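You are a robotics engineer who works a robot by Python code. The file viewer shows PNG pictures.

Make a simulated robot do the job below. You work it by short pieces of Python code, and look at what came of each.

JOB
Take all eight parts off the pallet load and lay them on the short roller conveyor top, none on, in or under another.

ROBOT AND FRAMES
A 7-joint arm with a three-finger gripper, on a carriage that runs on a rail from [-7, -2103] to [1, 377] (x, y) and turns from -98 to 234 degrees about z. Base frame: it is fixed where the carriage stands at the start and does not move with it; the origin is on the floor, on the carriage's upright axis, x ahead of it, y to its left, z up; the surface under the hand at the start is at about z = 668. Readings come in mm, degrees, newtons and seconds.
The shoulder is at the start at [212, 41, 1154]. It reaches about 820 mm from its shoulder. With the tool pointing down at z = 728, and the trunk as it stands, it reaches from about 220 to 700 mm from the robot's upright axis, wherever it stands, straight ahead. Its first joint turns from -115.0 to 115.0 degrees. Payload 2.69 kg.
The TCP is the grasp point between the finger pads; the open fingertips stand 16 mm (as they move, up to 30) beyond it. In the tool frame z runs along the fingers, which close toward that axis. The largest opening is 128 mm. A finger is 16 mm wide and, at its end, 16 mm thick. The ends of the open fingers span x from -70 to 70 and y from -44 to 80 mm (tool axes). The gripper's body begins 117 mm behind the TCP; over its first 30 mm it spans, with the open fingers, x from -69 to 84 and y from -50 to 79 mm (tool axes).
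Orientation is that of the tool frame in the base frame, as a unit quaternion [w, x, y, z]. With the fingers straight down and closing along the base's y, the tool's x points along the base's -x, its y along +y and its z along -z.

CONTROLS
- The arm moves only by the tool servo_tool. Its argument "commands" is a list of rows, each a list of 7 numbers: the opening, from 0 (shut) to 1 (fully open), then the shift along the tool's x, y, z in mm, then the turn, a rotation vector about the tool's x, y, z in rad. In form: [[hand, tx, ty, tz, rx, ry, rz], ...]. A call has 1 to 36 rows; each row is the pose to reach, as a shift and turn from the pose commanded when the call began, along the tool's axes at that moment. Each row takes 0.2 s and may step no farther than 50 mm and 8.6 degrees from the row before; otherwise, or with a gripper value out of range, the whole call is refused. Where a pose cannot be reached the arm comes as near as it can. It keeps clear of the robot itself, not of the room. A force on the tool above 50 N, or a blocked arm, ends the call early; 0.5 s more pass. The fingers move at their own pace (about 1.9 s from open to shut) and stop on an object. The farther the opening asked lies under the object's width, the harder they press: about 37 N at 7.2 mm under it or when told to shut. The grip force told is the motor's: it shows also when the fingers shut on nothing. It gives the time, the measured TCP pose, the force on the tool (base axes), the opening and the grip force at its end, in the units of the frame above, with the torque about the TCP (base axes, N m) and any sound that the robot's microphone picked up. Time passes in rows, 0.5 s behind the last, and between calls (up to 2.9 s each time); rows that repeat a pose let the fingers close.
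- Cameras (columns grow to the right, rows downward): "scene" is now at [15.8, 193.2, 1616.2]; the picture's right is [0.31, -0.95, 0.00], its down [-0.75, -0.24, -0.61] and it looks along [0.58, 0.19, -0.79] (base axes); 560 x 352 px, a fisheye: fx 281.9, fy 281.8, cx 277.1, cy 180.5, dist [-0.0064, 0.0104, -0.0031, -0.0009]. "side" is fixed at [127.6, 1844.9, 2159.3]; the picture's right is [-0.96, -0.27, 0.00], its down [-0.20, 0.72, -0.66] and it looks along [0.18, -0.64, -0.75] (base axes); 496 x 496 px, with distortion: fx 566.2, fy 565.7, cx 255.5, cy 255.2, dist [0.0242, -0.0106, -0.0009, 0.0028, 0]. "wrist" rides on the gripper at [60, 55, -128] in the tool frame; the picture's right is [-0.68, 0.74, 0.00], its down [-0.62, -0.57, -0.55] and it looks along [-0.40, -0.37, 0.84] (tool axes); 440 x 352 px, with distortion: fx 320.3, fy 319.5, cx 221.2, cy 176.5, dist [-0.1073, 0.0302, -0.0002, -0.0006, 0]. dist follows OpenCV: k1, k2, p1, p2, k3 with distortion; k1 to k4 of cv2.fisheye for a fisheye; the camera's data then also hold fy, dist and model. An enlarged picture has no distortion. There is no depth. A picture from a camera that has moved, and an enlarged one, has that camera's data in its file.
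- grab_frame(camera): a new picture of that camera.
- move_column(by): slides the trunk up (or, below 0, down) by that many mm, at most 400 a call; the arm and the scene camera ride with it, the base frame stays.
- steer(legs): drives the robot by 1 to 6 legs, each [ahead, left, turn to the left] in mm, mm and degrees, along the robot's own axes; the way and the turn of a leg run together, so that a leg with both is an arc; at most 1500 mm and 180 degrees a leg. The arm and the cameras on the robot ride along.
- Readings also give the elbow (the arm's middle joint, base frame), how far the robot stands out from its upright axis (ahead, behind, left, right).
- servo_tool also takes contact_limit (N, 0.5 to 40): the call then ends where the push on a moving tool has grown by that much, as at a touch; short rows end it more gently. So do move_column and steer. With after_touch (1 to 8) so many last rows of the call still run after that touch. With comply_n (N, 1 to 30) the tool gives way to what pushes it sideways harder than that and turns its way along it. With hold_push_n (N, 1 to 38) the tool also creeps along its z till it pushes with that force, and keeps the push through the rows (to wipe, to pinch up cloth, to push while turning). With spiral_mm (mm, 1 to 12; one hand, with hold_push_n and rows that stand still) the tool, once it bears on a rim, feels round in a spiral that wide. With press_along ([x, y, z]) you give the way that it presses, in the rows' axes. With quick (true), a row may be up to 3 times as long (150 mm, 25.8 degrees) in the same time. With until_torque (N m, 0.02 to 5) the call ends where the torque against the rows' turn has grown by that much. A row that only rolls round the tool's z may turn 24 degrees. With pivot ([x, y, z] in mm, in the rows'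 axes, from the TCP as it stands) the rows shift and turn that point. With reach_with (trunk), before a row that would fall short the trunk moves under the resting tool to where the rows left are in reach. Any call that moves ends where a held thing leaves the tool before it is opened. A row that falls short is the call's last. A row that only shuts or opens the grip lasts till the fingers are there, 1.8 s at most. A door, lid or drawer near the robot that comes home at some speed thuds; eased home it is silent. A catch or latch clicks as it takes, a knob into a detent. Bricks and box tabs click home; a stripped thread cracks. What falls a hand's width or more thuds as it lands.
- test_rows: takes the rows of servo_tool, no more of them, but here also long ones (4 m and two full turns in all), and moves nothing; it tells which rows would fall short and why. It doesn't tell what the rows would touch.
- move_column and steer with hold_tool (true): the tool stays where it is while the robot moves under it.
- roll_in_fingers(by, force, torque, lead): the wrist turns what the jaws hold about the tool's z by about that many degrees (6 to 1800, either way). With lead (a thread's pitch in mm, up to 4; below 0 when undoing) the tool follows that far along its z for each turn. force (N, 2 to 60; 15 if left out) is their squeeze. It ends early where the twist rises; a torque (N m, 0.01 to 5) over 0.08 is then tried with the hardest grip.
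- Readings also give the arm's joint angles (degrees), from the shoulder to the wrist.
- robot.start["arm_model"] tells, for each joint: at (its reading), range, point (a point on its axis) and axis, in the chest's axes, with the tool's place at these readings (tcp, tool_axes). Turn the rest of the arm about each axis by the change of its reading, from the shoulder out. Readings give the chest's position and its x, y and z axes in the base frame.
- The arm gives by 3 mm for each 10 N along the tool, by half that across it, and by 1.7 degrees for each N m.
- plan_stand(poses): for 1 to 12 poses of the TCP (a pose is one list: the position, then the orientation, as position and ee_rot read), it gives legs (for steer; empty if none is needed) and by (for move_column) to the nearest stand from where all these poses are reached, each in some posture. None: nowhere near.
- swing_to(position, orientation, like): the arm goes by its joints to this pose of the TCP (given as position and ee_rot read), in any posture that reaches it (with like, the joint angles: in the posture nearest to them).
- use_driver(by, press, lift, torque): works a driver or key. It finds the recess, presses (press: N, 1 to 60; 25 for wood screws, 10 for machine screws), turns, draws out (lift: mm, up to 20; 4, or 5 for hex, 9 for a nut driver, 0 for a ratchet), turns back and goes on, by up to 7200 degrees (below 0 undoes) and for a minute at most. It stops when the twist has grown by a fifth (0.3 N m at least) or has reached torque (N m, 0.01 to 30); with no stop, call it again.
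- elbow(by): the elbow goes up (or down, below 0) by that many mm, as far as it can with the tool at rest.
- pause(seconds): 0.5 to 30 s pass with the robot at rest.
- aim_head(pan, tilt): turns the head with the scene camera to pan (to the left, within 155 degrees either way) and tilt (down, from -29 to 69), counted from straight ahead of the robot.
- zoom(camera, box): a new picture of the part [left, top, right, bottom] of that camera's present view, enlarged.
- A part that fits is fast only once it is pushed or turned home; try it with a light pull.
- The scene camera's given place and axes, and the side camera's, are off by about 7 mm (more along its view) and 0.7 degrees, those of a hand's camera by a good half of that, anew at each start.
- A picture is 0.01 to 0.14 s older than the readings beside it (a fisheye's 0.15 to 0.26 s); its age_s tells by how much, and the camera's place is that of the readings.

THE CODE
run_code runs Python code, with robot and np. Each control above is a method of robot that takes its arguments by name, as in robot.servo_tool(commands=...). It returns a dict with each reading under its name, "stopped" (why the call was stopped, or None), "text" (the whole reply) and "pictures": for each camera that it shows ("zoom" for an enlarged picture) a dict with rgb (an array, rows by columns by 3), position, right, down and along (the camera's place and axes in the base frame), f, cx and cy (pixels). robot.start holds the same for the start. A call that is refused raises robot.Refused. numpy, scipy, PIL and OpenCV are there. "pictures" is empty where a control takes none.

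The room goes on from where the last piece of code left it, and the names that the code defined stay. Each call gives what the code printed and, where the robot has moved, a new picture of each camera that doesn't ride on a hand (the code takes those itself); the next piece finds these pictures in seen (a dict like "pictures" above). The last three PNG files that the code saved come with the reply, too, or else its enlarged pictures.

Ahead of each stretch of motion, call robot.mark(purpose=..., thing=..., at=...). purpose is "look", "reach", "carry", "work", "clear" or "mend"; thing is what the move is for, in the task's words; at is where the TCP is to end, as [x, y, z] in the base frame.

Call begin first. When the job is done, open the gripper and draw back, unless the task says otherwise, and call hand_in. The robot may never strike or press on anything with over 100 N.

Request:
begin()

```text
The code runs in /workdir/runs/start0.
t: 0.0
position: [343.9, 273.3, 1174.1]
ee_rot: [0.0, 0.0, 1.0, 0.001]
force: [0.0, 0.2, 0.2]
wrist_torque: [-0.02, -0.01, -0.01]
finger_gap: 128.0
gripper_force: 0.1
joint angles: [-15.0, -45.5, -0.8, 101.3, -28.7, 95.1, 31.8]
elbow: [227.3, 67.9, 1462.3]
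trunk travel left (down, up): [-791.0, 199.0]
robot x, y, heading: [1.8, 2.3, -0.1]
stands out: [424.0, 219.0, 587.0, 2314.0]
chest position: [0.2, 0.7, 1173.9]
chest axes: [[1.0, 0.0, 0.0], [0.0, 1.0, 0.0], [0.0, 0.0, 1.0]]
head pan, tilt: [17.9, 52.4]
at 0 s; pictures: scene, side
```

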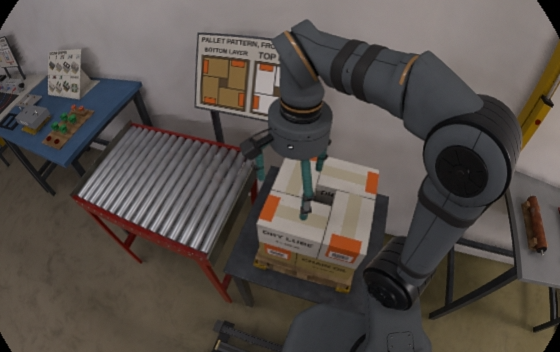

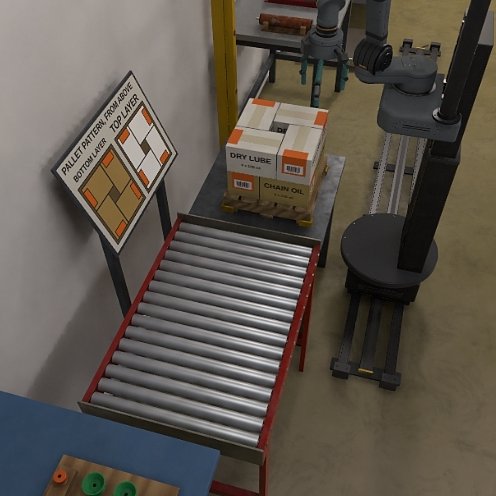

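```python
from PIL import Image
import cv2, json
print(robot.start.keys())
print({k:v for k,v in robot.start.items() if k not in ('pictures',)})
for k,p in robot.start['pictures'].items():
    print(k,{a:b for a,b in p.items() if a!='rgb'})
z1=robot.zoom(camera='side',box=[200,80,360,240])
z2=robot.zoom(camera='scene',box=[230,140,400,310])
w=robot.grab_frame(camera='wrist')
print(z1['text']);print(z2['text']);print(w['text'])
for n,r in (('a',z1),('b',z2),('c',w)):
    for k,p in r['pictures'].items():
        print(k,{a:b for a,b in p.items() if a!='rgb'},p['rgb'].shape)
        Image.fromarray(p['rgb']).save(n+'.png')
```

```text
dict_keys(['stopped', 'text', 't', 'position', 'ee_rot', 'force', 'wrist_torque', 'finger_gap', 'gripper_force', 'joint angles', 'elbow', 'trunk travel left (down, up)', 'robot x, y, heading', 'stands out', 'chest position', 'chest axes', 'head pan, tilt', 'pictures', 'arm_model'])
{'stopped': None, 'text': 't: 0.0\nposition: [343.9, 273.3, 1174.1]\nee_rot: [0.0, 0.0, 1.0, 0.001]\nforce: [0.0, 0.2, 0.2]\nwrist_torque: [-0.02, -0.01, -0.01]\nfinger_gap: 128.0\ngripper_force: 0.1\njoint angles: [-15.0, -45.5, -0.8, 101.3, -28.7, 95.1, 31.8]\nelbow: [227.3, 67.9, 1462.3]\ntrunk travel left (down, up): [-791.0, 199.0]\nrobot x, y, heading: [1.8, 2.3, -0.1]\nstands out: [424.0, 219.0, 587.0, 2314.0]\nchest position: [0.2, 0.7, 1173.9]\nchest axes: [[1.0, 0.0, 0.0], [0.0, 1.0, 0.0], [0.0, 0.0, 1.0]]\nhead pan, tilt: [17.9, 52.4]', 't': 0.0, 'position': [343.9, 273.3, 1174.1], 'ee_rot': [0.0, 0.0, 1.0, 0.001], 'force': [0.0, 0.2, 0.2], 'wrist_torque': [-0.02, -0.01, -0.01], 'finger_gap': 128.0, 'gripper_force': 0.1, 'joint angles': [-15.0, -45.5, -0.8, 101.3, -28.7, 95.1, 31.8], 'elbow': [227.3, 67.9, 1462.3], 'trunk travel left (down, up)': [-791.0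, 199.0], 'robot x, y, heading': [1.8, 2.3, -0.1], 'stands out': [424.0, 219.0, 587.0, 2314.0], 'chest position': [0.2, 0.7, 1173.9], 'chest axes': [[1.0, 0.0, 0.0], [0.0, 1.0, 0.0], [0.0, 0.0, 1.0]], 'head pan, tilt': [17.9, 52.4], 'arm_model': {'at': [-14.95, -45.5, -0.77, 101.32, -28.67, 95.09, 31.82], 'range': [[-112.0, 112.0], [-135.0, 135.0], [-18.0, 155.0], [2.0, 147.0], [-164.0, 164.0], [-164.0, 164.0], [-172.0, 172.0]], 'point': [[60.0, 0.0, -100.0], [211.7, 40.5, -20.0], [211.7, 40.5, 0.0], [227.1, 67.7, 287.7], [266.4, 137.1, 308.5], [343.3, 272.6, 279.5], [343.3, 272.7, 209.5]], 'axis': [[0.0, 0.0, -1.0], [0.0, 0.0, -1.0], [-0.87, 0.4931, 0.0], [-0.87, 0.4931, 0.0], [0.4847, 0.8553, -0.1832], [-0.456, 0.7362, -0.5], [0.0003, 0.0004, -1.0]], 'slides': [False, False, False, False, False, False, False], 'tcp': [343.3, 272.7, -0.5], 'tool_axes': [[-1.0, 0.0005, -0.0003], [0.0005, 1.0, 0.0004], [0.0003, 0.0004, -1.0]]}}
scene {'position': array([  15.8,  193.2, 1616.2]), 'right': array([ 0.3077, -0.9515,  0.    ]), 'down': array([-0.7539, -0.2438, -0.6101]), 'along': array([ 0.5805,  0.1877, -0.7923]), 'f': 281.9, 'cx': 277.1, 'cy': 180.5, 'fy': 281.8, 'dist': array([-0.0064,  0.0104, -0.0031, -0.0009]), 'model': 'fisheye', 'age_s': 0.21}
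wrist {'position': array([ 283.8,  327.6, 1301.4]), 'right': array([ 0.6763,  0.7367, -0.0009]), 'down': array([ 0.6157, -0.5646,  0.5496]), 'along': array([ 0.4044, -0.3724, -0.8354]), 'f': 320.3, 'cx': 221.2, 'cy': 176.5, 'fy': 319.5, 'dist': array([-0.1073,  0.0302, -0.0002, -0.0006,  0.    ]), 'model': 'radial', 'age_s': 0.04}
side {'position': array([ 127.6, 1844.9, 2159.3]), 'right': array([-0.9626, -0.271 ,  0.    ]), 'down': array([-0.2025,  0.7193, -0.6646]), 'along': array([ 0.1801, -0.6397, -0.7472]), 'f': 566.2, 'cx': 255.5, 'cy': 255.2, 'fy': 565.7, 'dist': array([ 0.0242, -0.0106, -0.0009,  0.0028,  0.    ]), 'model': 'radial', 'age_s': 0.042}
3.10 times; it has an f, cx and cy of its own
2.88 times; it has an f, cx and cy of its own
taken
zoom {'position': array([ 127.6, 1844.9, 2159.3]), 'right': array([-0.9626, -0.271 ,  0.    ]), 'down': array([-0.2025,  0.7193, -0.6646]), 'along': array([ 0.1801, -0.6397, -0.7472]), 'f': 1757.6, 'cx': 172.3, 'cy': 542.9, 'age_s': 0.042} (496, 496, 3)
zoom {'position': array([  15.8,  193.2, 1616.2]), 'right': array([ 0.3077, -0.9515,  0.    ]), 'down': array([-0.7539, -0.2438, -0.6101]), 'along': array([ 0.5805,  0.1877, -0.7923]), 'f': 813.2, 'cx': 148.1, 'cy': 125.7, 'age_s': 0.21} (560, 560, 3)
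wrist {'position': array([ 283.8,  327.6, 1301.4]), 'right': array([ 0.6763,  0.7367, -0.0009]), 'down': array([ 0.6157, -0.5646,  0.5496]), 'along': array([ 0.4044, -0.3724, -0.8354]), 'f': 320.3, 'cx': 221.2, 'cy': 176.5, 'fy': 319.5, 'dist': array([-0.1073,  0.0302, -0.0002, -0.0006,  0.    ]), 'model': 'radial', 'age_s': 0.04} (352, 440, 3)
at 0 s; pictures: a.png, b.png, c.png
```

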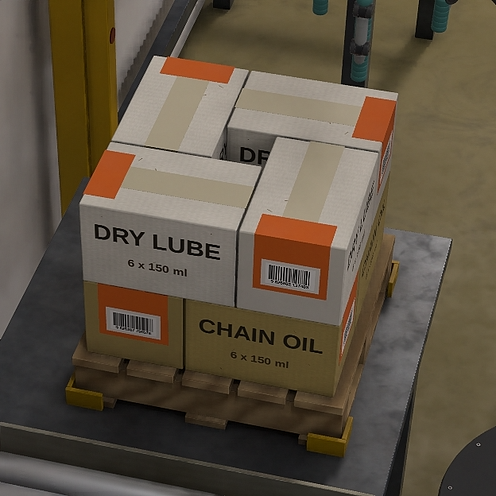

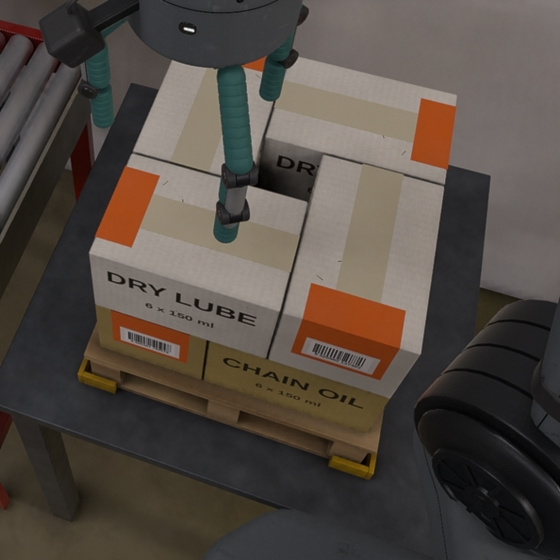

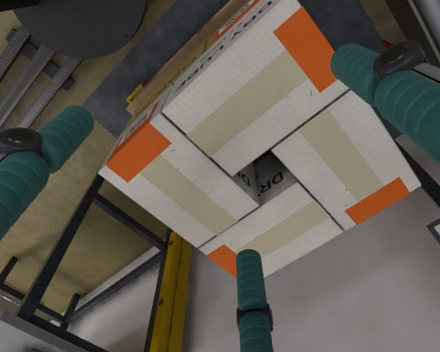

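```python
PIC={'a':z1['pictures']['zoom'],'b':z2['pictures']['zoom'],'c':w['pictures']['wrist']}
def save(p,n,s=1):
    im=Image.fromarray(p['rgb'])
    if s!=1: im=im.resize((int(im.width*s),int(im.height*s)),Image.LANCZOS)
    im.save(n+'.png')
def Z(cam,box,n,s=1):
    r=robot.zoom(camera=cam,box=box); p=r['pictures']['zoom']; PIC[n]=p; save(p,n,s); return p
Z('side',[215,88,335,208],'s1',2)
Z('scene',[250,150,390,290],'h1',2)
Z('wrist',[80,0,432,352],'w1',2)
for n in ('s1','h1','w1'): print({a:b for a,b in PIC[n].items() if a!='rgb'},PIC[n]['rgb'].shape)
```

```text
{'position': array([ 127.6, 1844.9, 2159.3]), 'right': array([-0.9626, -0.271 ,  0.    ]), 'down': array([-0.2025,  0.7193, -0.6646]), 'along': array([ 0.1801, -0.6397, -0.7472]), 'f': 2343.4, 'cx': 167.6, 'cy': 691.0, 'age_s': 0.042} (496, 496, 3)
{'position': array([  15.8,  193.2, 1616.2]), 'right': array([ 0.3077, -0.9515,  0.    ]), 'down': array([-0.7539, -0.2438, -0.6101]), 'along': array([ 0.5805,  0.1877, -0.7923]), 'f': 1017.4, 'cx': 103.2, 'cy': 116.9, 'age_s': 0.21} (560, 560, 3)
{'position': array([ 283.8,  327.6, 1301.4]), 'right': array([ 0.6763,  0.7367, -0.0009]), 'down': array([ 0.6157, -0.5646,  0.5496]), 'along': array([ 0.4044, -0.3724, -0.8354]), 'f': 296.0, 'cx': 217.2, 'cy': 175.7, 'age_s': 0.04} (351, 440, 3)
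at 0 s; pictures: s1.png, h1.png, w1.png
```

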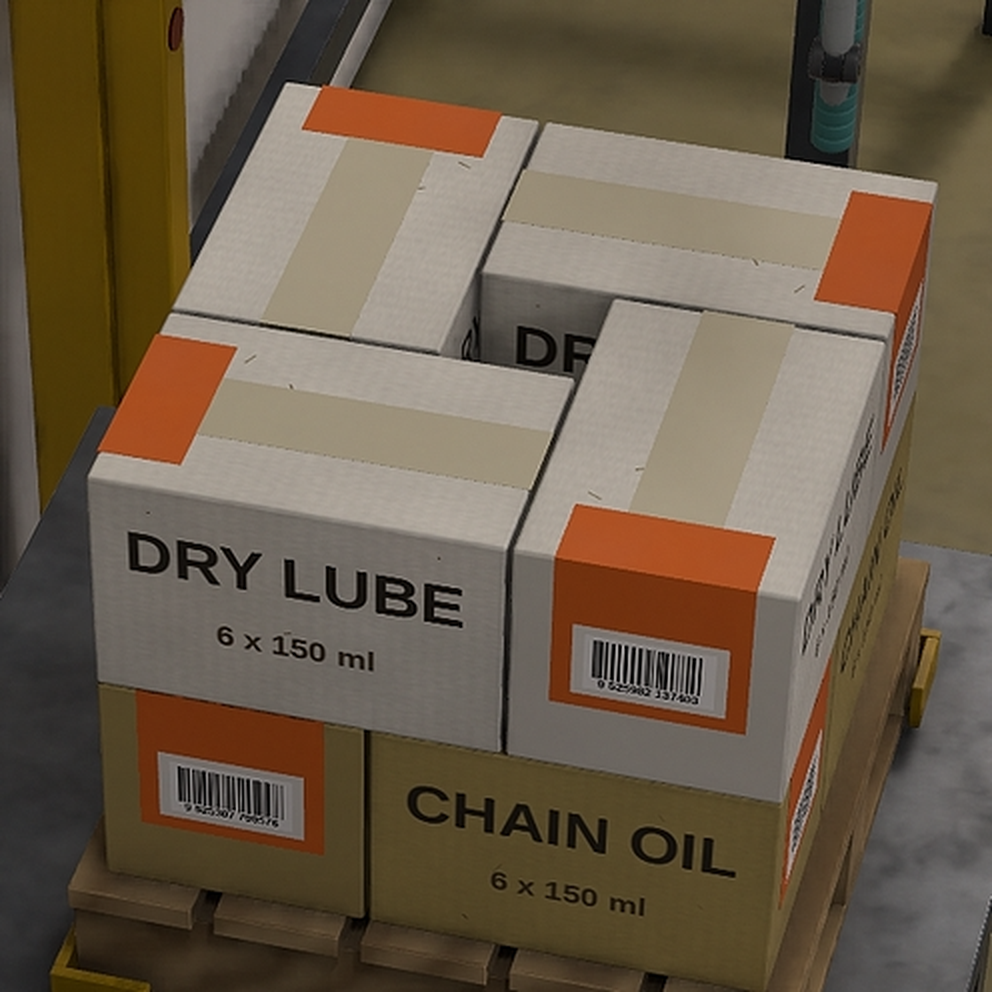

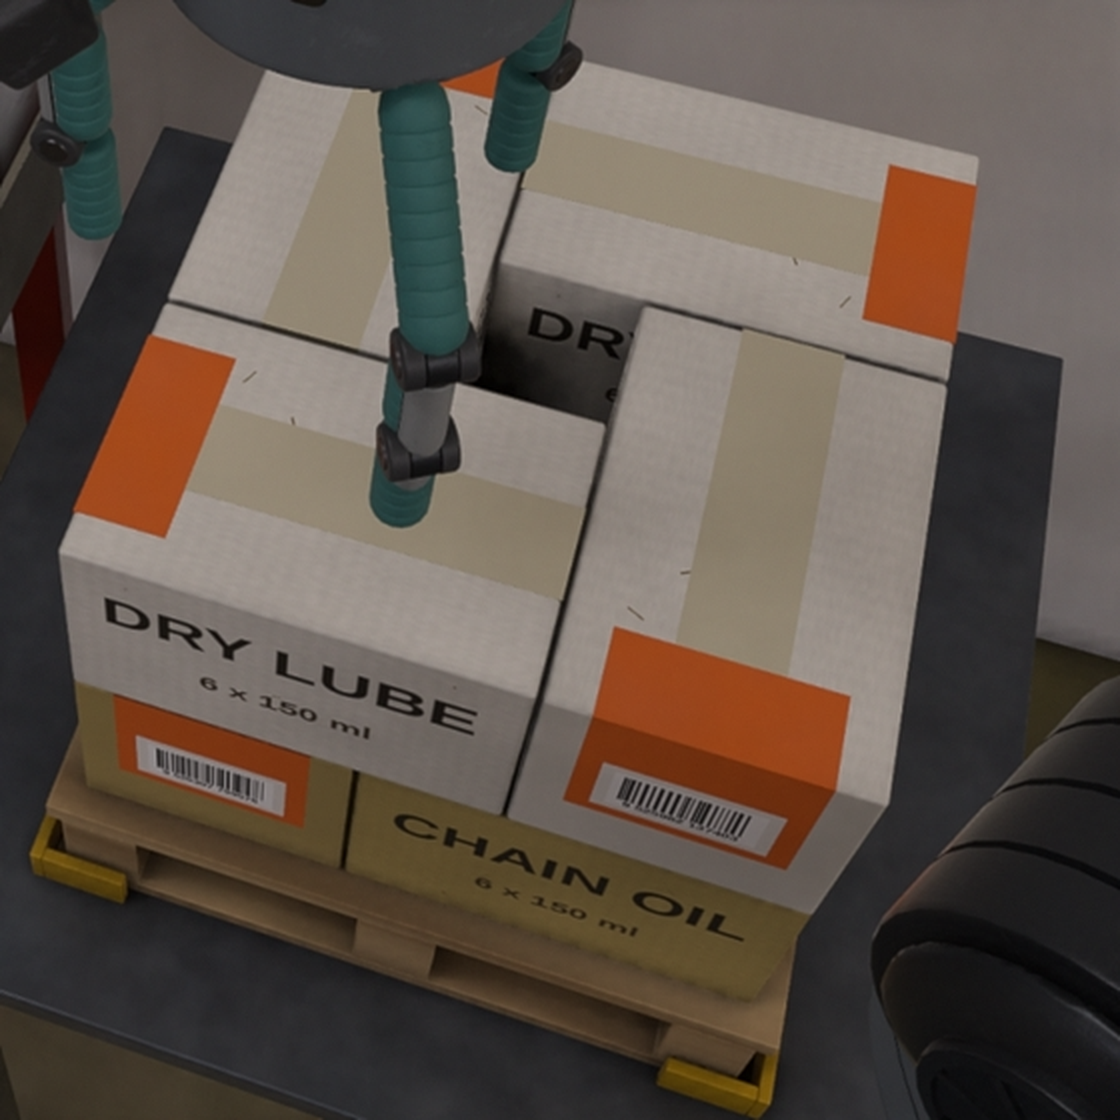

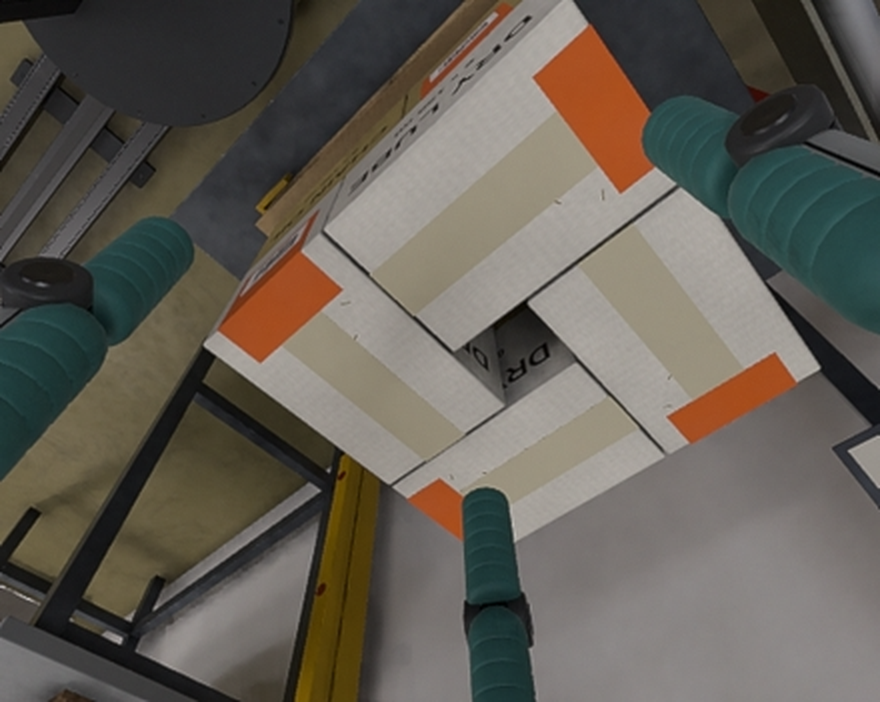

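```python
def ray(p,u,v,s=1):
    u=(u+0.5)/s-0.5; v=(v+0.5)/s-0.5
    if 'dist' in p:
        K=np.array([[p['f'],0,p['cx']],[0,p['fy'],p['cy']],[0,0,1]])
        pt=np.array([[[u,v]]],float)
        xy=(cv2.fisheye.undistortPoints(pt,K,np.array(p['dist'])) if p['model']=='fisheye' else cv2.undistortPoints(pt,K,np.array(p['dist'])))[0,0]
    else: xy=[(u-p['cx'])/p['f'],(v-p['cy'])/p['f']]
    d=xy[0]*p['right']+xy[1]*p['down']+p['along']
    return np.array(p['position']),d/np.linalg.norm(d)
def proj(p,X,s=1):
    X=np.atleast_2d(np.array(X,float))-p['position']
    c=np.stack([X@p['right'],X@p['down'],X@p['along']],1)
    if 'dist' in p:
        K=np.array([[p['f'],0,p['cx']],[0,p['fy'],p['cy']],[0,0,1]])
        if p['model']=='fisheye': uv=cv2.fisheye.projectPoints(c[:,None,:],np.zeros(3),np.zeros(3),K,np.array(p['dist']))[0][:,0]
        else: uv=cv2.projectPoints(c,np.zeros(3),np.zeros(3),K,np.array(p['dist']))[0][:,0]
    else: uv=c[:,:2]/c[:,2:]*p['f']+[p['cx'],p['cy']]
    return (uv+0.5)*s-0.5
def tri(rays):
    A=np.zeros((3,3));b=np.zeros(3)
    for o,d in rays:
        M=np.eye(3)-np.outer(d,d);A+=M;b+=M@o
    X=np.linalg.solve(A,b)
    return X,[round(float(np.linalg.norm(np.cross(X-o,d))),1) for o,d in rays]
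def onz(r,z):
    o,d=r; return o+d*(z-o[2])/d[2]
np.set_printoptions(precision=1,suppress=True)
obs={'A-+':{'s1':(797,598),'h1':(61,548)},
'A--':{'s1':(886,341),'h1':(533,697),'w1':(323,231)},
'A+-':{'s1':(615,298),'h1':(604,424),'w1':(453,350)},
'A++':{'s1':(514,547),'h1':(166,304)},
'B--':{'s1':(937,183),'h1':(888,804),'w1':(204,344)},
'B+-':{'s1':(548,122),'h1':(946,385),'w1':(389,485)},
'B++':{'s1':(482,272),'h1':(645,306),'w1':(504,405)},
'C+-':{'s1':(286,83),'h1':(978,157)},
'C--':{'s1':(539,120),'h1':(947,378),'w1':(393,488)},
'D++':{'s1':(88,476),'w1':(820,369)},
'D-+':{'s1':(506,547),'h1':(169,298)},
'D--':{'s1':(573,378),'w1':(529,301)},
'D+-':{'s1':(168,315),'w1':(667,453)}}
for k,o in obs.items():
    print(k,*tri([ray(PIC[n],*uv,2) for n,uv in o.items()]))
Z('side',[60,190,350,480],'s2',2)
Z('scene',[60,100,280,320],'h2',2)
Z('side',[280,10,390,120],'s3',2)
```

```text
A-+ [350.2 356.  953.9] [3.6, 3.6]
A-- [344.5 179.8 954.9] [8.3, 3.0, 5.9]
A+- [466.2 177.7 950.3] [7.4, 2.8, 5.3]
A++ [468.2 354.8 952.6] [4.1, 4.1]
B-- [344.8  55.8 953. ] [9.5, 3.3, 6.2]
B+- [528.7  50.9 948.4] [5.9, 4.5, 1.4]
B++ [528.4 172.7 948.9] [6.3, 3.3, 3.9]
C+- [654.2  48.7 946.2] [4.6, 4.6]
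C-- [532.9  50.8 948.4] [6.1, 5.1, 1.0]
D++ [648.8 364.7 958.5] [3.3, 3.3]
D-+ [471.7 354.7 952. ] [4.0, 4.0]
D-- [468.9 245.4 957.9] [5.9, 5.9]
D+- [652.5 241.3 952.5] [3.3, 3.3]
at 0 s; pictures: s2.png, h2.png, s3.png
```

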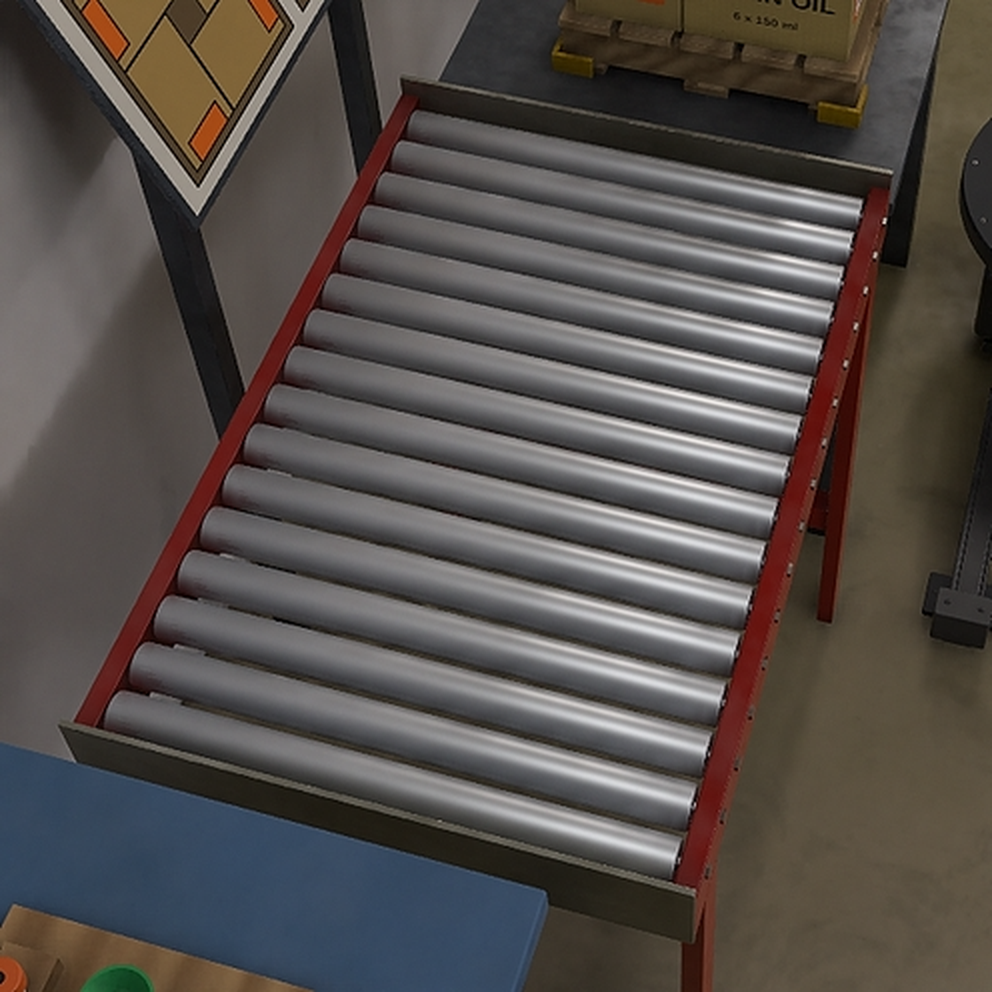

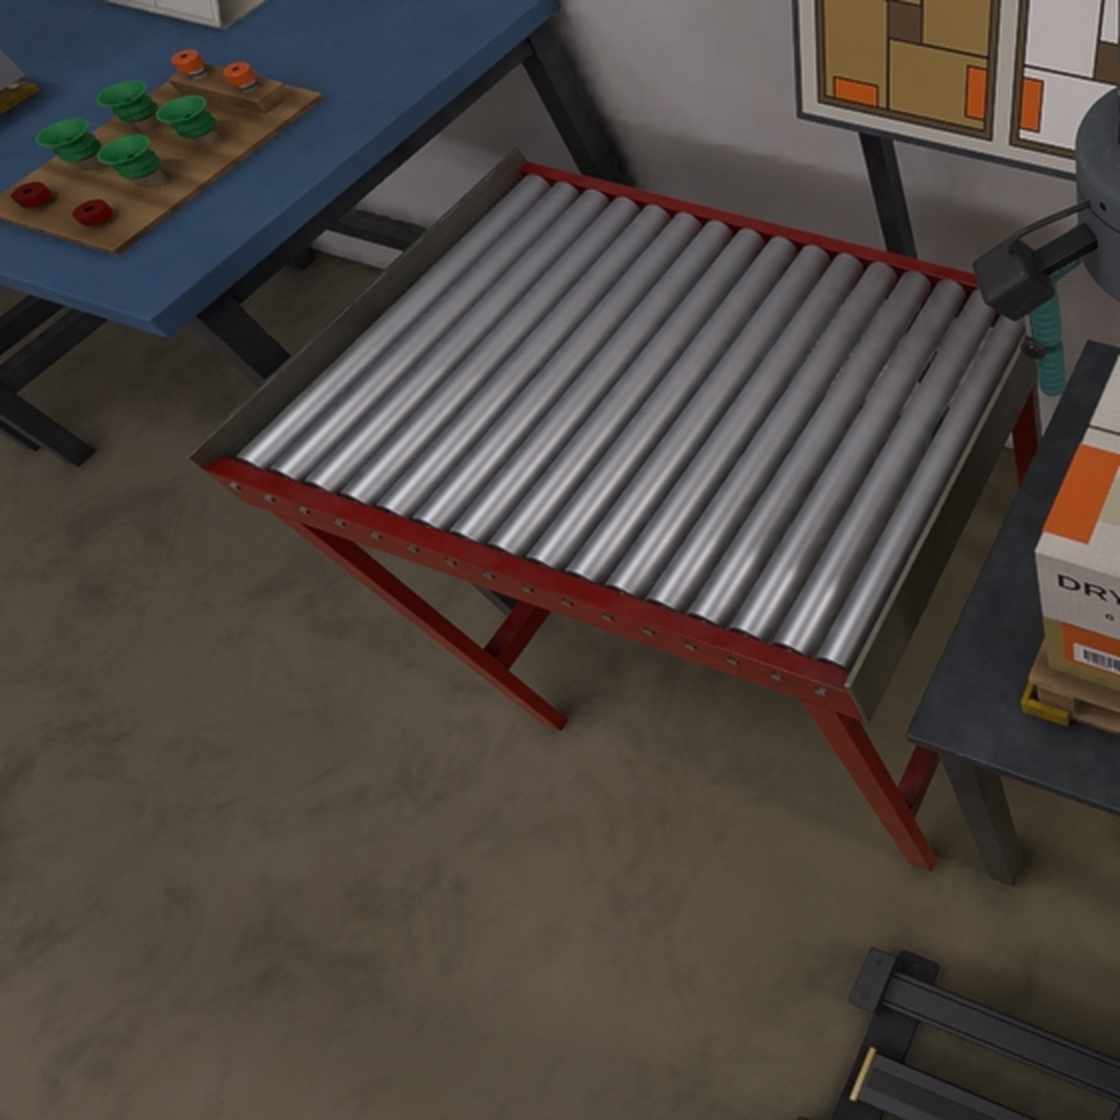

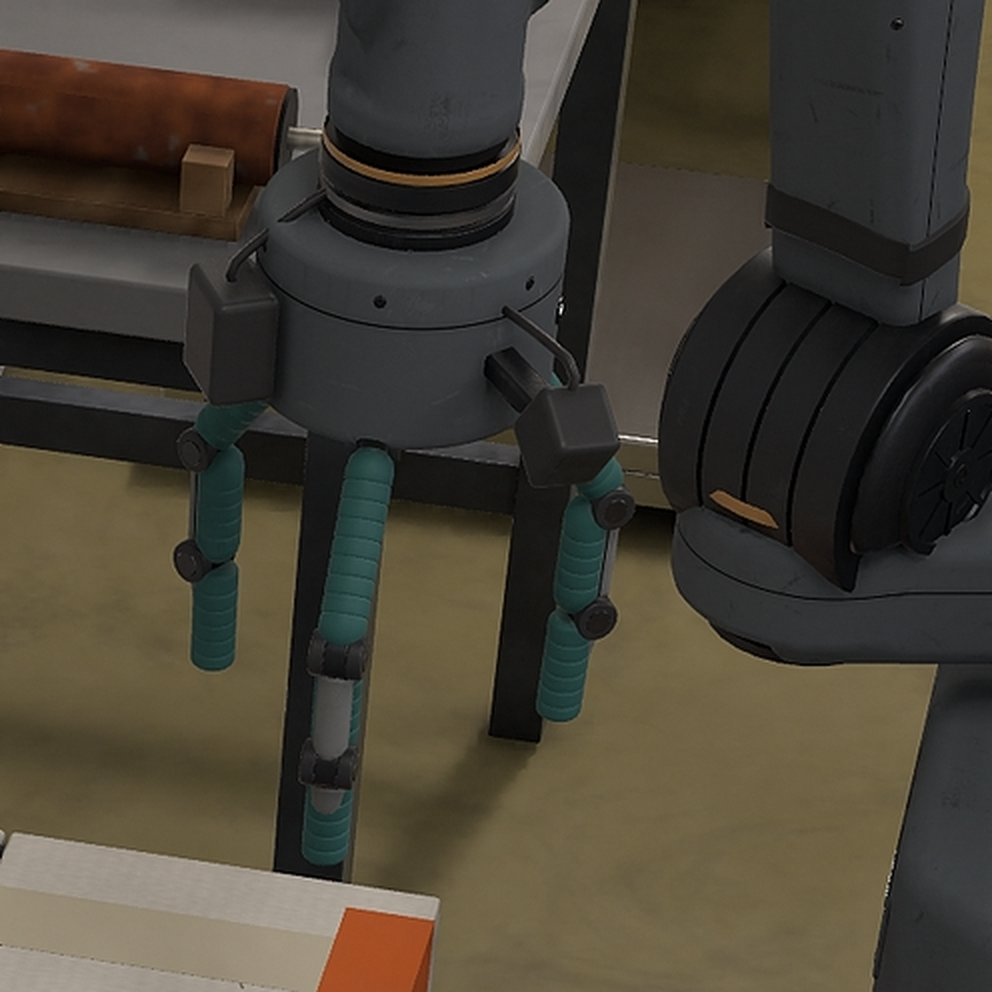

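```python
Z('side',[220,136,310,226],'s4',2)
Z('side',[255,140,345,230],'s5',2)
Z('side',[40,60,200,260],'s6',2)
```

```text
at 0 s; pictures: s4.png, s5.png, s6.png
```

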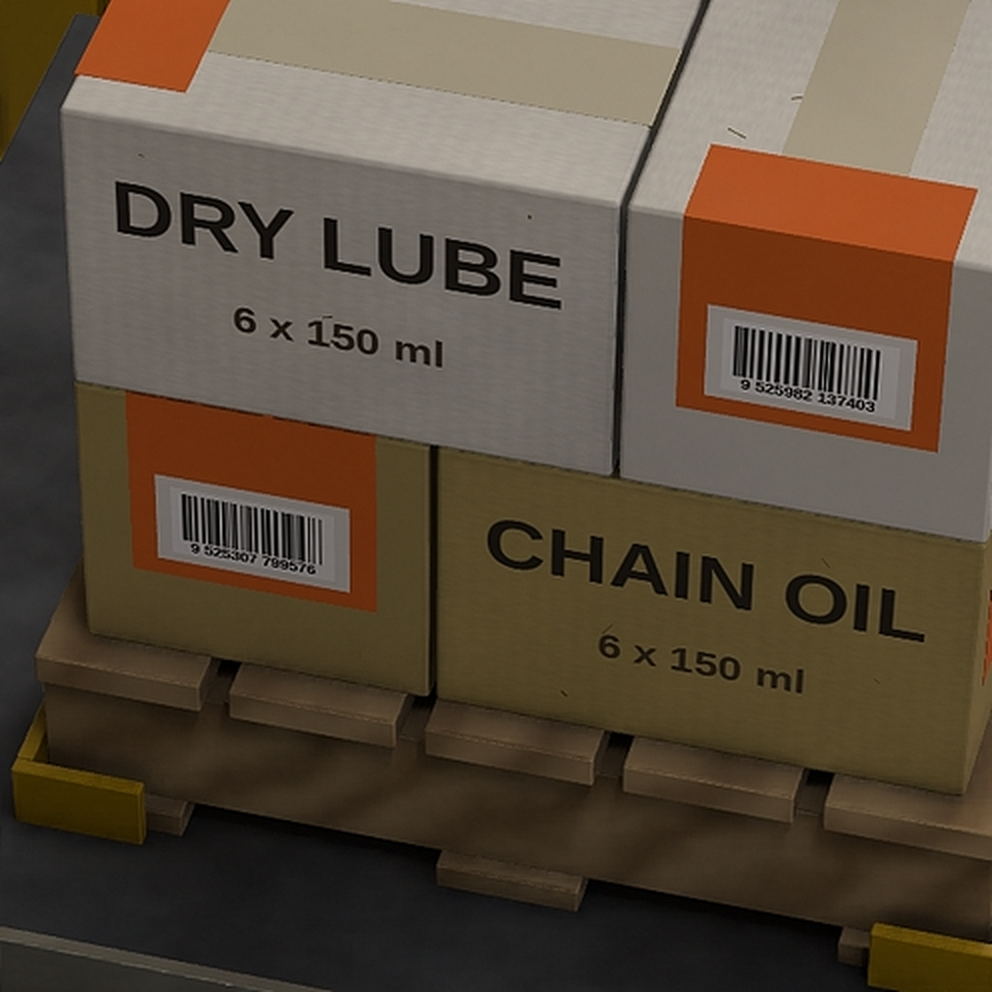

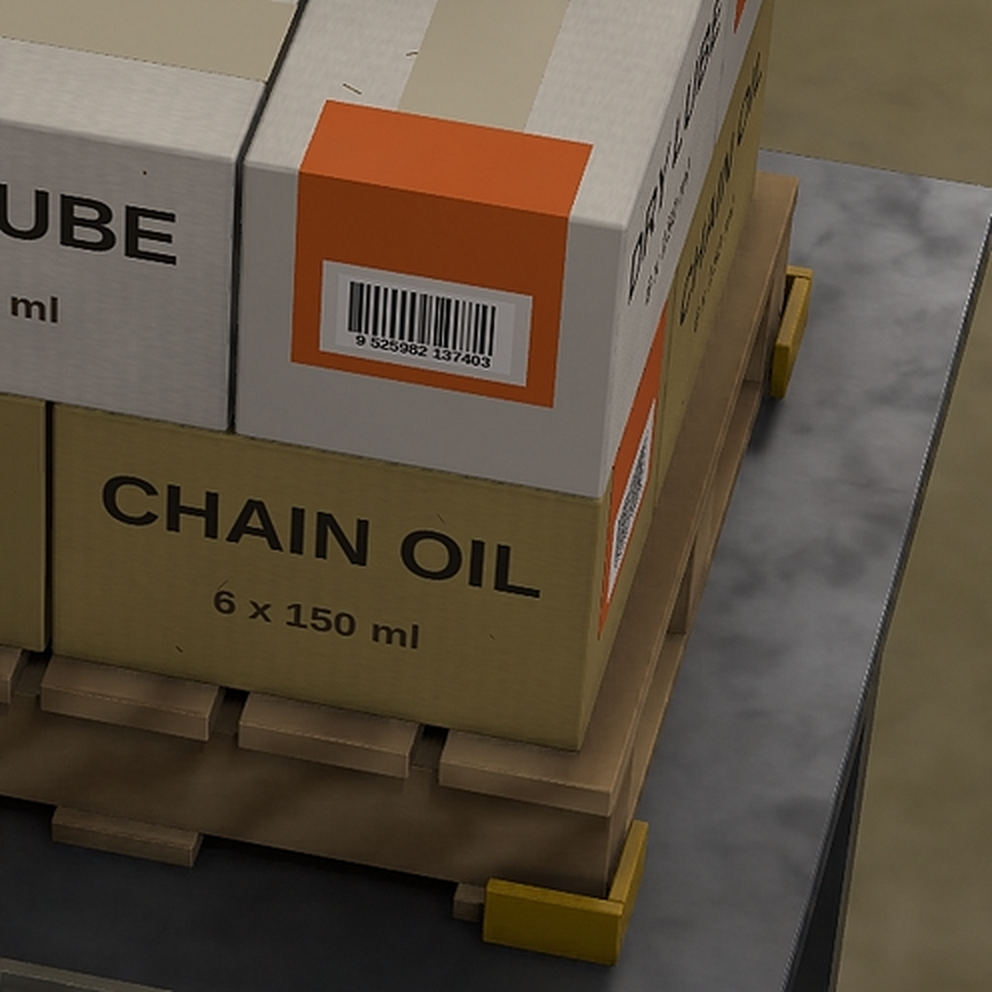

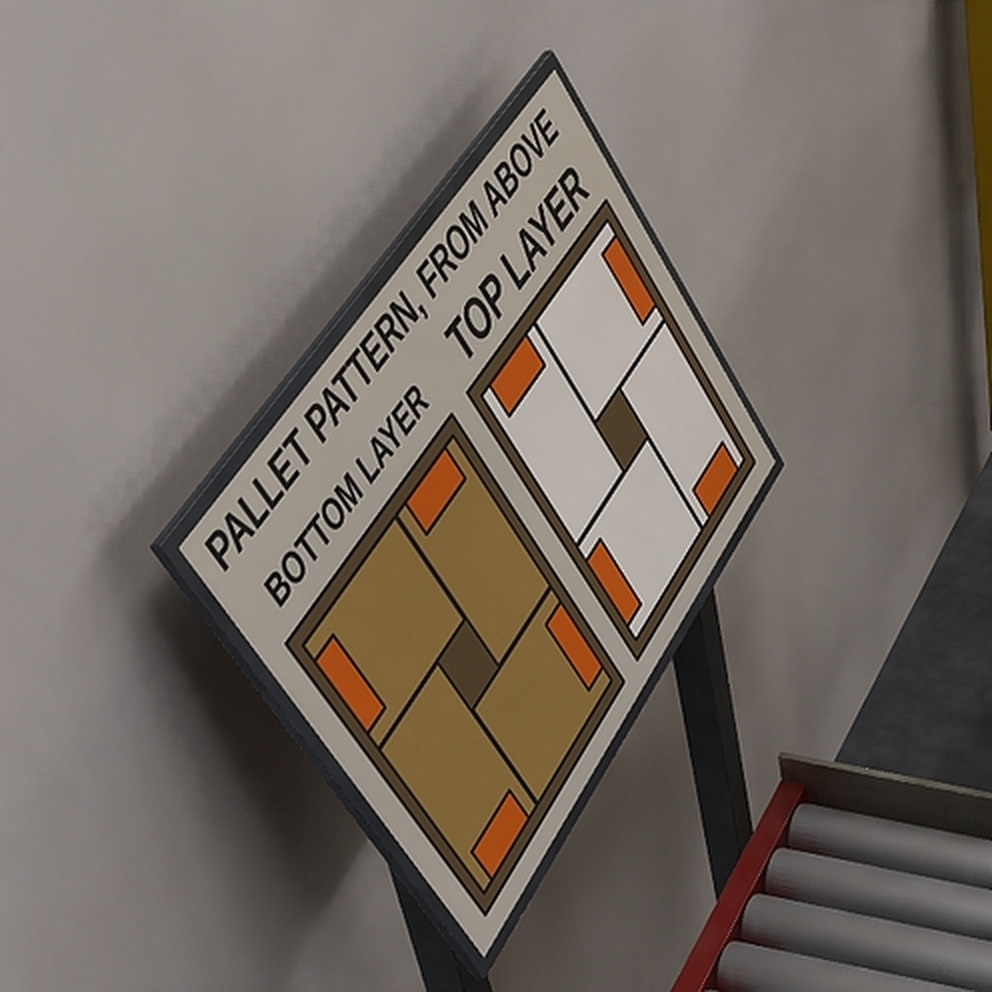

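```python
Z('wrist',[0,80,120,200],'w2',2)
Z('wrist',[320,20,440,140],'w3',2)
Z('wrist',[195,235,312,352],'w4',2)
```

```text
at 0 s; pictures: w2.png, w3.png, w4.png
```

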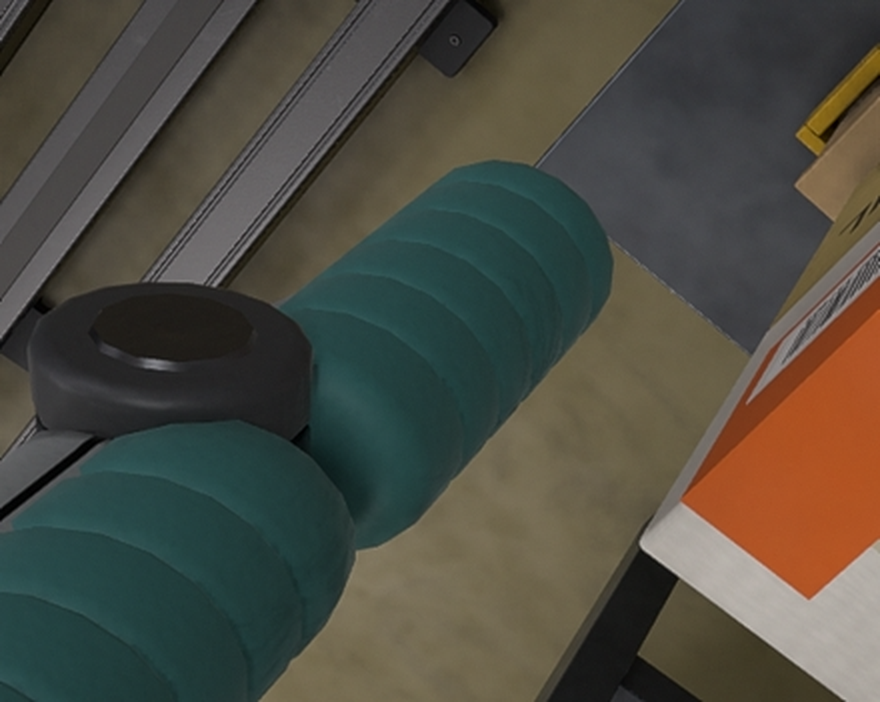

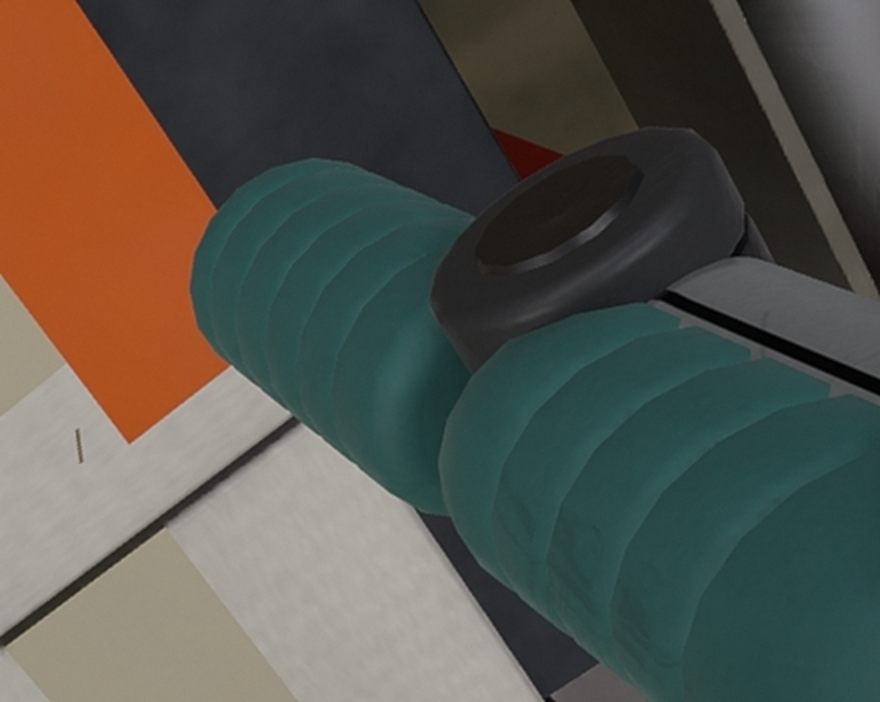

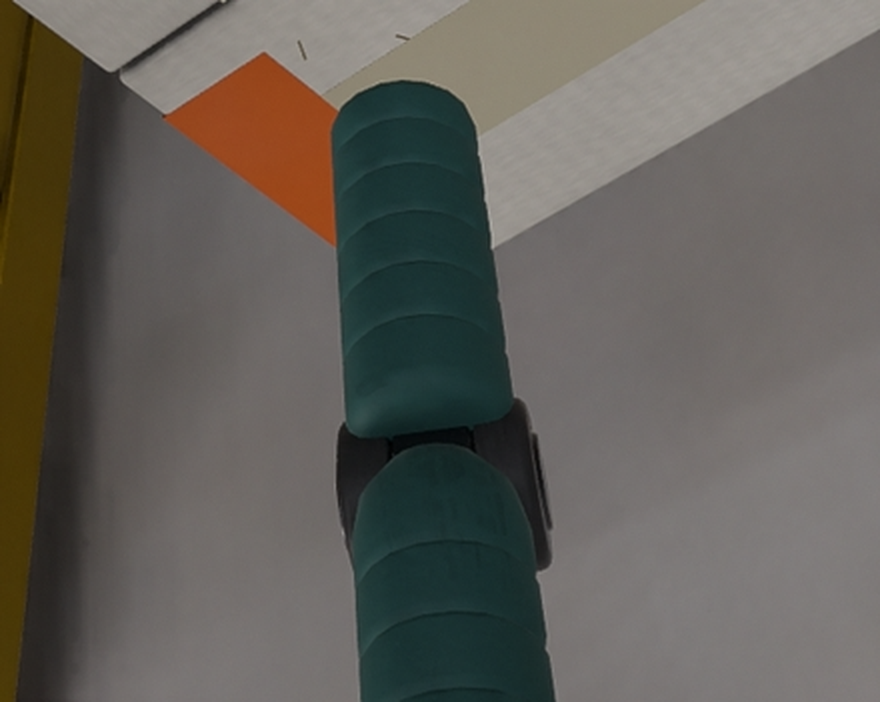

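```python
from scipy.spatial.transform import Rotation as Rot, Slerp
from scipy.optimize import least_squares
def q2R(q): return Rot.from_quat([q[1],q[2],q[3],q[0]]).as_matrix()
def R2q(R): 
    q=Rot.from_matrix(R).as_quat(); return [float(q[3]),float(q[0]),float(q[1]),float(q[2])]
def Rz(a): return Rot.from_euler('z',a,degrees=True).as_matrix()
P0=np.array(robot.start['position']);R0=q2R(robot.start['ee_rot'])
def cam_of(n): return {'s':0,'h':1,'w':2}[n[0]]
def corr(p,c):
    B=np.stack([p['right'],p['down'],p['along']],1)
    B2=B@Rot.from_rotvec(np.radians(c[3:6])).as_matrix()
    q=dict(p);q['position']=p['position']+B@c[:3];q['right'],q['down'],q['along']=B2.T
    return q
def boxes(cx,cy,yaw,L,W,H,g,zt):
    S=(L+W+g)/2; out={}
    # top: A at(-,+) long along y
    base={'A':([-S,-S+W],[S-L,S]),'B':([-S,-S+L],[-S,-S+W]),'C':([S-W,S],[-S,-S+L]),'D':([S-L,S],[S-W,S]),
          'E':([-S,-S+L],[S-W,S]),'F':([-S,-S+W],[-S,-S+L]),'G':([S-L,S],[-S,-S+W]),'H':([S-W,S],[S-L,S])}
    for k,(xs,ys) in base.items():
        z=zt if k in 'ABCD' else zt-H
        for i,a in enumerate('-+'):
            for j,b in enumerate('-+'):
                for s,dz in (('',0),('b',H)):
                    out[k+a+b+s]=Rz(yaw)@[xs[i],ys[j],0]+[cx,cy,z-dz]
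    return out
obs2={k:dict(v) for k,v in obs.items()}
obs2['D++']['s4']=(61,108);obs2['D-+']['s4']=(619,204);obs2['A++']['s4']=(627,207);obs2['A-+']['s5']=(624,227)
obs2['D++b']={'s4':(76,383)};obs2['D-+b']={'s4':(613,476)};obs2['A++b']={'s4':(620,477)};obs2['A-+b']={'s5':(602,498),'h1':(75,680)}
obs2['H++b']={'s4':(88,633)};obs2['H-+b']={'s4':(430,697)};obs2['E++b']={'s4':(438,698)};obs2['E-+b']={'s5':(580,752),'h1':(86,786)}
obs2['A--b']={'h1':(502,816)};obs2['B--b']={'h1':(811,913)};obs2['E--b']={'h1':(341,868)};obs2['F--b']={'h1':(757,1001)}
tips={(62.4,-36):{'w2':(530,240),'s3':(558,707),'h1':(400,502)},(0,72):{'w3':(282,258),'s3':(325,850),'h1':(95,217)},(-62.4,-36):{'w4':(404,130),'s3':(213,657),'h1':(511,152)}}
free={'c1':{'s2':(892,172),'h2':(848,684)},'c2':{'s2':(696,890),'h2':(190,457)},'c3':{'s2':(59,722),'h2':(518,149)},
      'blue':{'s2':(546,890),'h2':(156,320)},'leg':{'s2':(826,620),'h2':(930,868)},'sign':{'s2':(197,222),'h2':(799,116)}}
def res(x,verb=False):
    C=x[:18].reshape(3,6);bx=boxes(*x[18:26]);r=[]
    cp={n:corr(PIC[n],C[cam_of(n)]) for n in PIC if n[0] in 'shw'}
    def add(X,o,k,sg):
        for n,uv in o.items():
            oo,d=ray(cp[n],*uv,2); e=X-oo-d*((X-oo)@d); r.extend(e/sg)
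            if verb: print(k,n,e)
    for k,o in obs2.items(): add(bx[k],o,k,0.8)
    for k,o in tips.items(): add(P0+R0@[k[0],k[1],13],o,k,0.8)
    for i,(k,o) in enumerate(free.items()): add(x[26+3*i:29+3*i],o,k,1.5 if k[0]=='c' else 5)
    r.extend((C/np.array([[5,5,9,.5,.5,.5],[5,5,9,.5,.5,.5],[3,3,5,.3,.3,.3]])).ravel())
    return np.array(r)
x0=np.r_[np.zeros(18),500,205,0,178,118,112,3,950,np.concatenate([tri([ray(PIC[n],*uv,2) for n,uv in o.items()])[0] for o in free.values()])]
sol=least_squares(res,x0);np.set_printoptions(precision=2,suppress=True)
res(sol.x,True);CAL=sol.x[:18].reshape(3,6);print(CAL);print(sol.x[18:26]);print(dict(zip(free,sol.x[26:].reshape(-1,3))))
print(np.sqrt(np.diag(np.linalg.inv(sol.jac.T@sol.jac)))[18:26])
```

```text
A-+ s1 [-1.12 -0.16 -0.01]
A-+ h1 [-1.09  0.17 -0.5 ]
A-+ s5 [-0.28 -0.36  0.4 ]
A-- s1 [ 0.3   0.11 -0.11]
A-- h1 [ 0.59 -0.48  0.3 ]
A-- w1 [-0.13  1.06 -0.46]
A+- s1 [-0.02  0.07 -0.1 ]
A+- h1 [ 0.05 -0.45  0.04]
A+- w1 [ 0.89 -0.08  0.48]
A++ s1 [-0.32  0.64 -0.88]
A++ h1 [ 0.23 -0.19  0.1 ]
A++ s4 [-0.75 -0.51  0.42]
B-- s1 [-0.41 -0.27  0.32]
B-- h1 [0.33 0.33 0.1 ]
B-- w1 [-0.09 -0.55  0.4 ]
B+- s1 [ 0.69  0.27 -0.18]
B+- h1 [ 0.22 -0.    0.17]
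B+- w1 [-0.3   0.26 -0.41]
B++ s1 [ 0.28  0.07 -0.01]
B++ h1 [ 0.2  -0.11  0.15]
B++ w1 [0.65 0.29 0.32]
C+- s1 [ 0.05 -0.04  0.08]
C+- h1 [ 0.21 -0.05  0.21]
C-- s1 [ 0.09  0.33 -0.47]
C-- h1 [0.31 0.02 0.23]
C-- w1 [-1.03  0.02 -0.73]
D++ s1 [ 0.37  0.45 -0.4 ]
D++ w1 [-0.44 -0.33 -0.5 ]
D++ s4 [ 0.13  0.17 -0.16]
D-+ s1 [-0.    0.34 -0.43]
D-+ h1 [ 0.49 -0.09  0.31]
D-+ s4 [ 0.2  -0.08  0.15]
D-- s1 [-0.47  0.07 -0.22]
D-- w1 [-0.16 -1.14  0.18]
D+- s1 [-0.6  -0.68  0.65]
D+- w1 [0.84 0.84 0.67]
D++b s4 [ 0.29 -0.28  0.44]
D-+b s4 [ 0.69  0.26 -0.12]
A++b s4 [-0.57  0.15 -0.32]
A-+b s5 [ 0.2   0.2  -0.19]
A-+b h1 [-0.09 -0.36 -0.12]
H++b s4 [-0.32 -0.18  0.07]
H-+b s4 [ 0.75 -0.15  0.37]
E++b s4 [-0.07 -0.15  0.14]
E-+b s5 [ 0.39 -0.28  0.35]
E-+b h1 [ 0.5  -1.21 -0.05]
A--b h1 [0.09 0.66 0.03]
B--b h1 [-0.28 -0.61 -0.02]
E--b h1 [-0.18  0.57 -0.04]
F--b h1 [-1.29  1.44 -0.7 ]
(62.4, -36) w2 [-0.16 -0.58  0.37]
(62.4, -36) s3 [-0.38 -0.13  0.14]
(62.4, -36) h1 [0.27 0.15 0.17]
(0, 72) w3 [ 0.4  -0.02  0.17]
(0, 72) s3 [ 0.04 -0.04  0.07]
(0, 72) h1 [-0.47  0.06 -0.32]
(-62.4, -36) w4 [-0.47  0.17 -0.53]
(-62.4, -36) s3 [ 0.64  0.17 -0.1 ]
(-62.4, -36) h1 [-0.02  0.32  0.01]
c1 s2 [ 0.1  -0.01  0.02]
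c1 h2 [-0.1   0.01 -0.02]
c2 s2 [ 0.29 -0.03  0.04]
c2 h2 [-0.29  0.03 -0.04]
c3 s2 [ 0. -0.  0.]
c3 h2 [-0.  0. -0.]
blue s2 [ 1.36 -0.2   0.32]
blue h2 [-1.36  0.2  -0.32]
leg s2 [-0.72  0.08 -0.1 ]
leg h2 [ 0.72 -0.08  0.1 ]
sign s2 [-0.32  0.1  -0.26]
sign h2 [ 0.32 -0.1   0.26]
[[ 3.61  1.91  3.4   0.02  0.17  0.58]
 [-6.42 -1.99 -7.34  0.06 -0.48 -0.28]
 [-0.64  0.15  1.73  0.29  0.14  0.14]]
[486.52 216.34  -0.33 177.72 117.67 108.47   3.57 962.84]
{'c1': array([261.19, 526.79, 763.58]), 'c2': array([ 264.15, 1278.57,  765.65]), 'c3': array([ 778.71, 1278.24,  766.75]), 'blue': array([ 356.  , 1341.34,  854.81]), 'leg': array([271.58, 575.52, -21.54]), 'sign': array([828.82, 857.07, 882.82])}
[0.77 0.78 0.15 0.64 0.47 0.49 0.29 1.11]
at 0 s; pictures: none, as the robot has not moved
```

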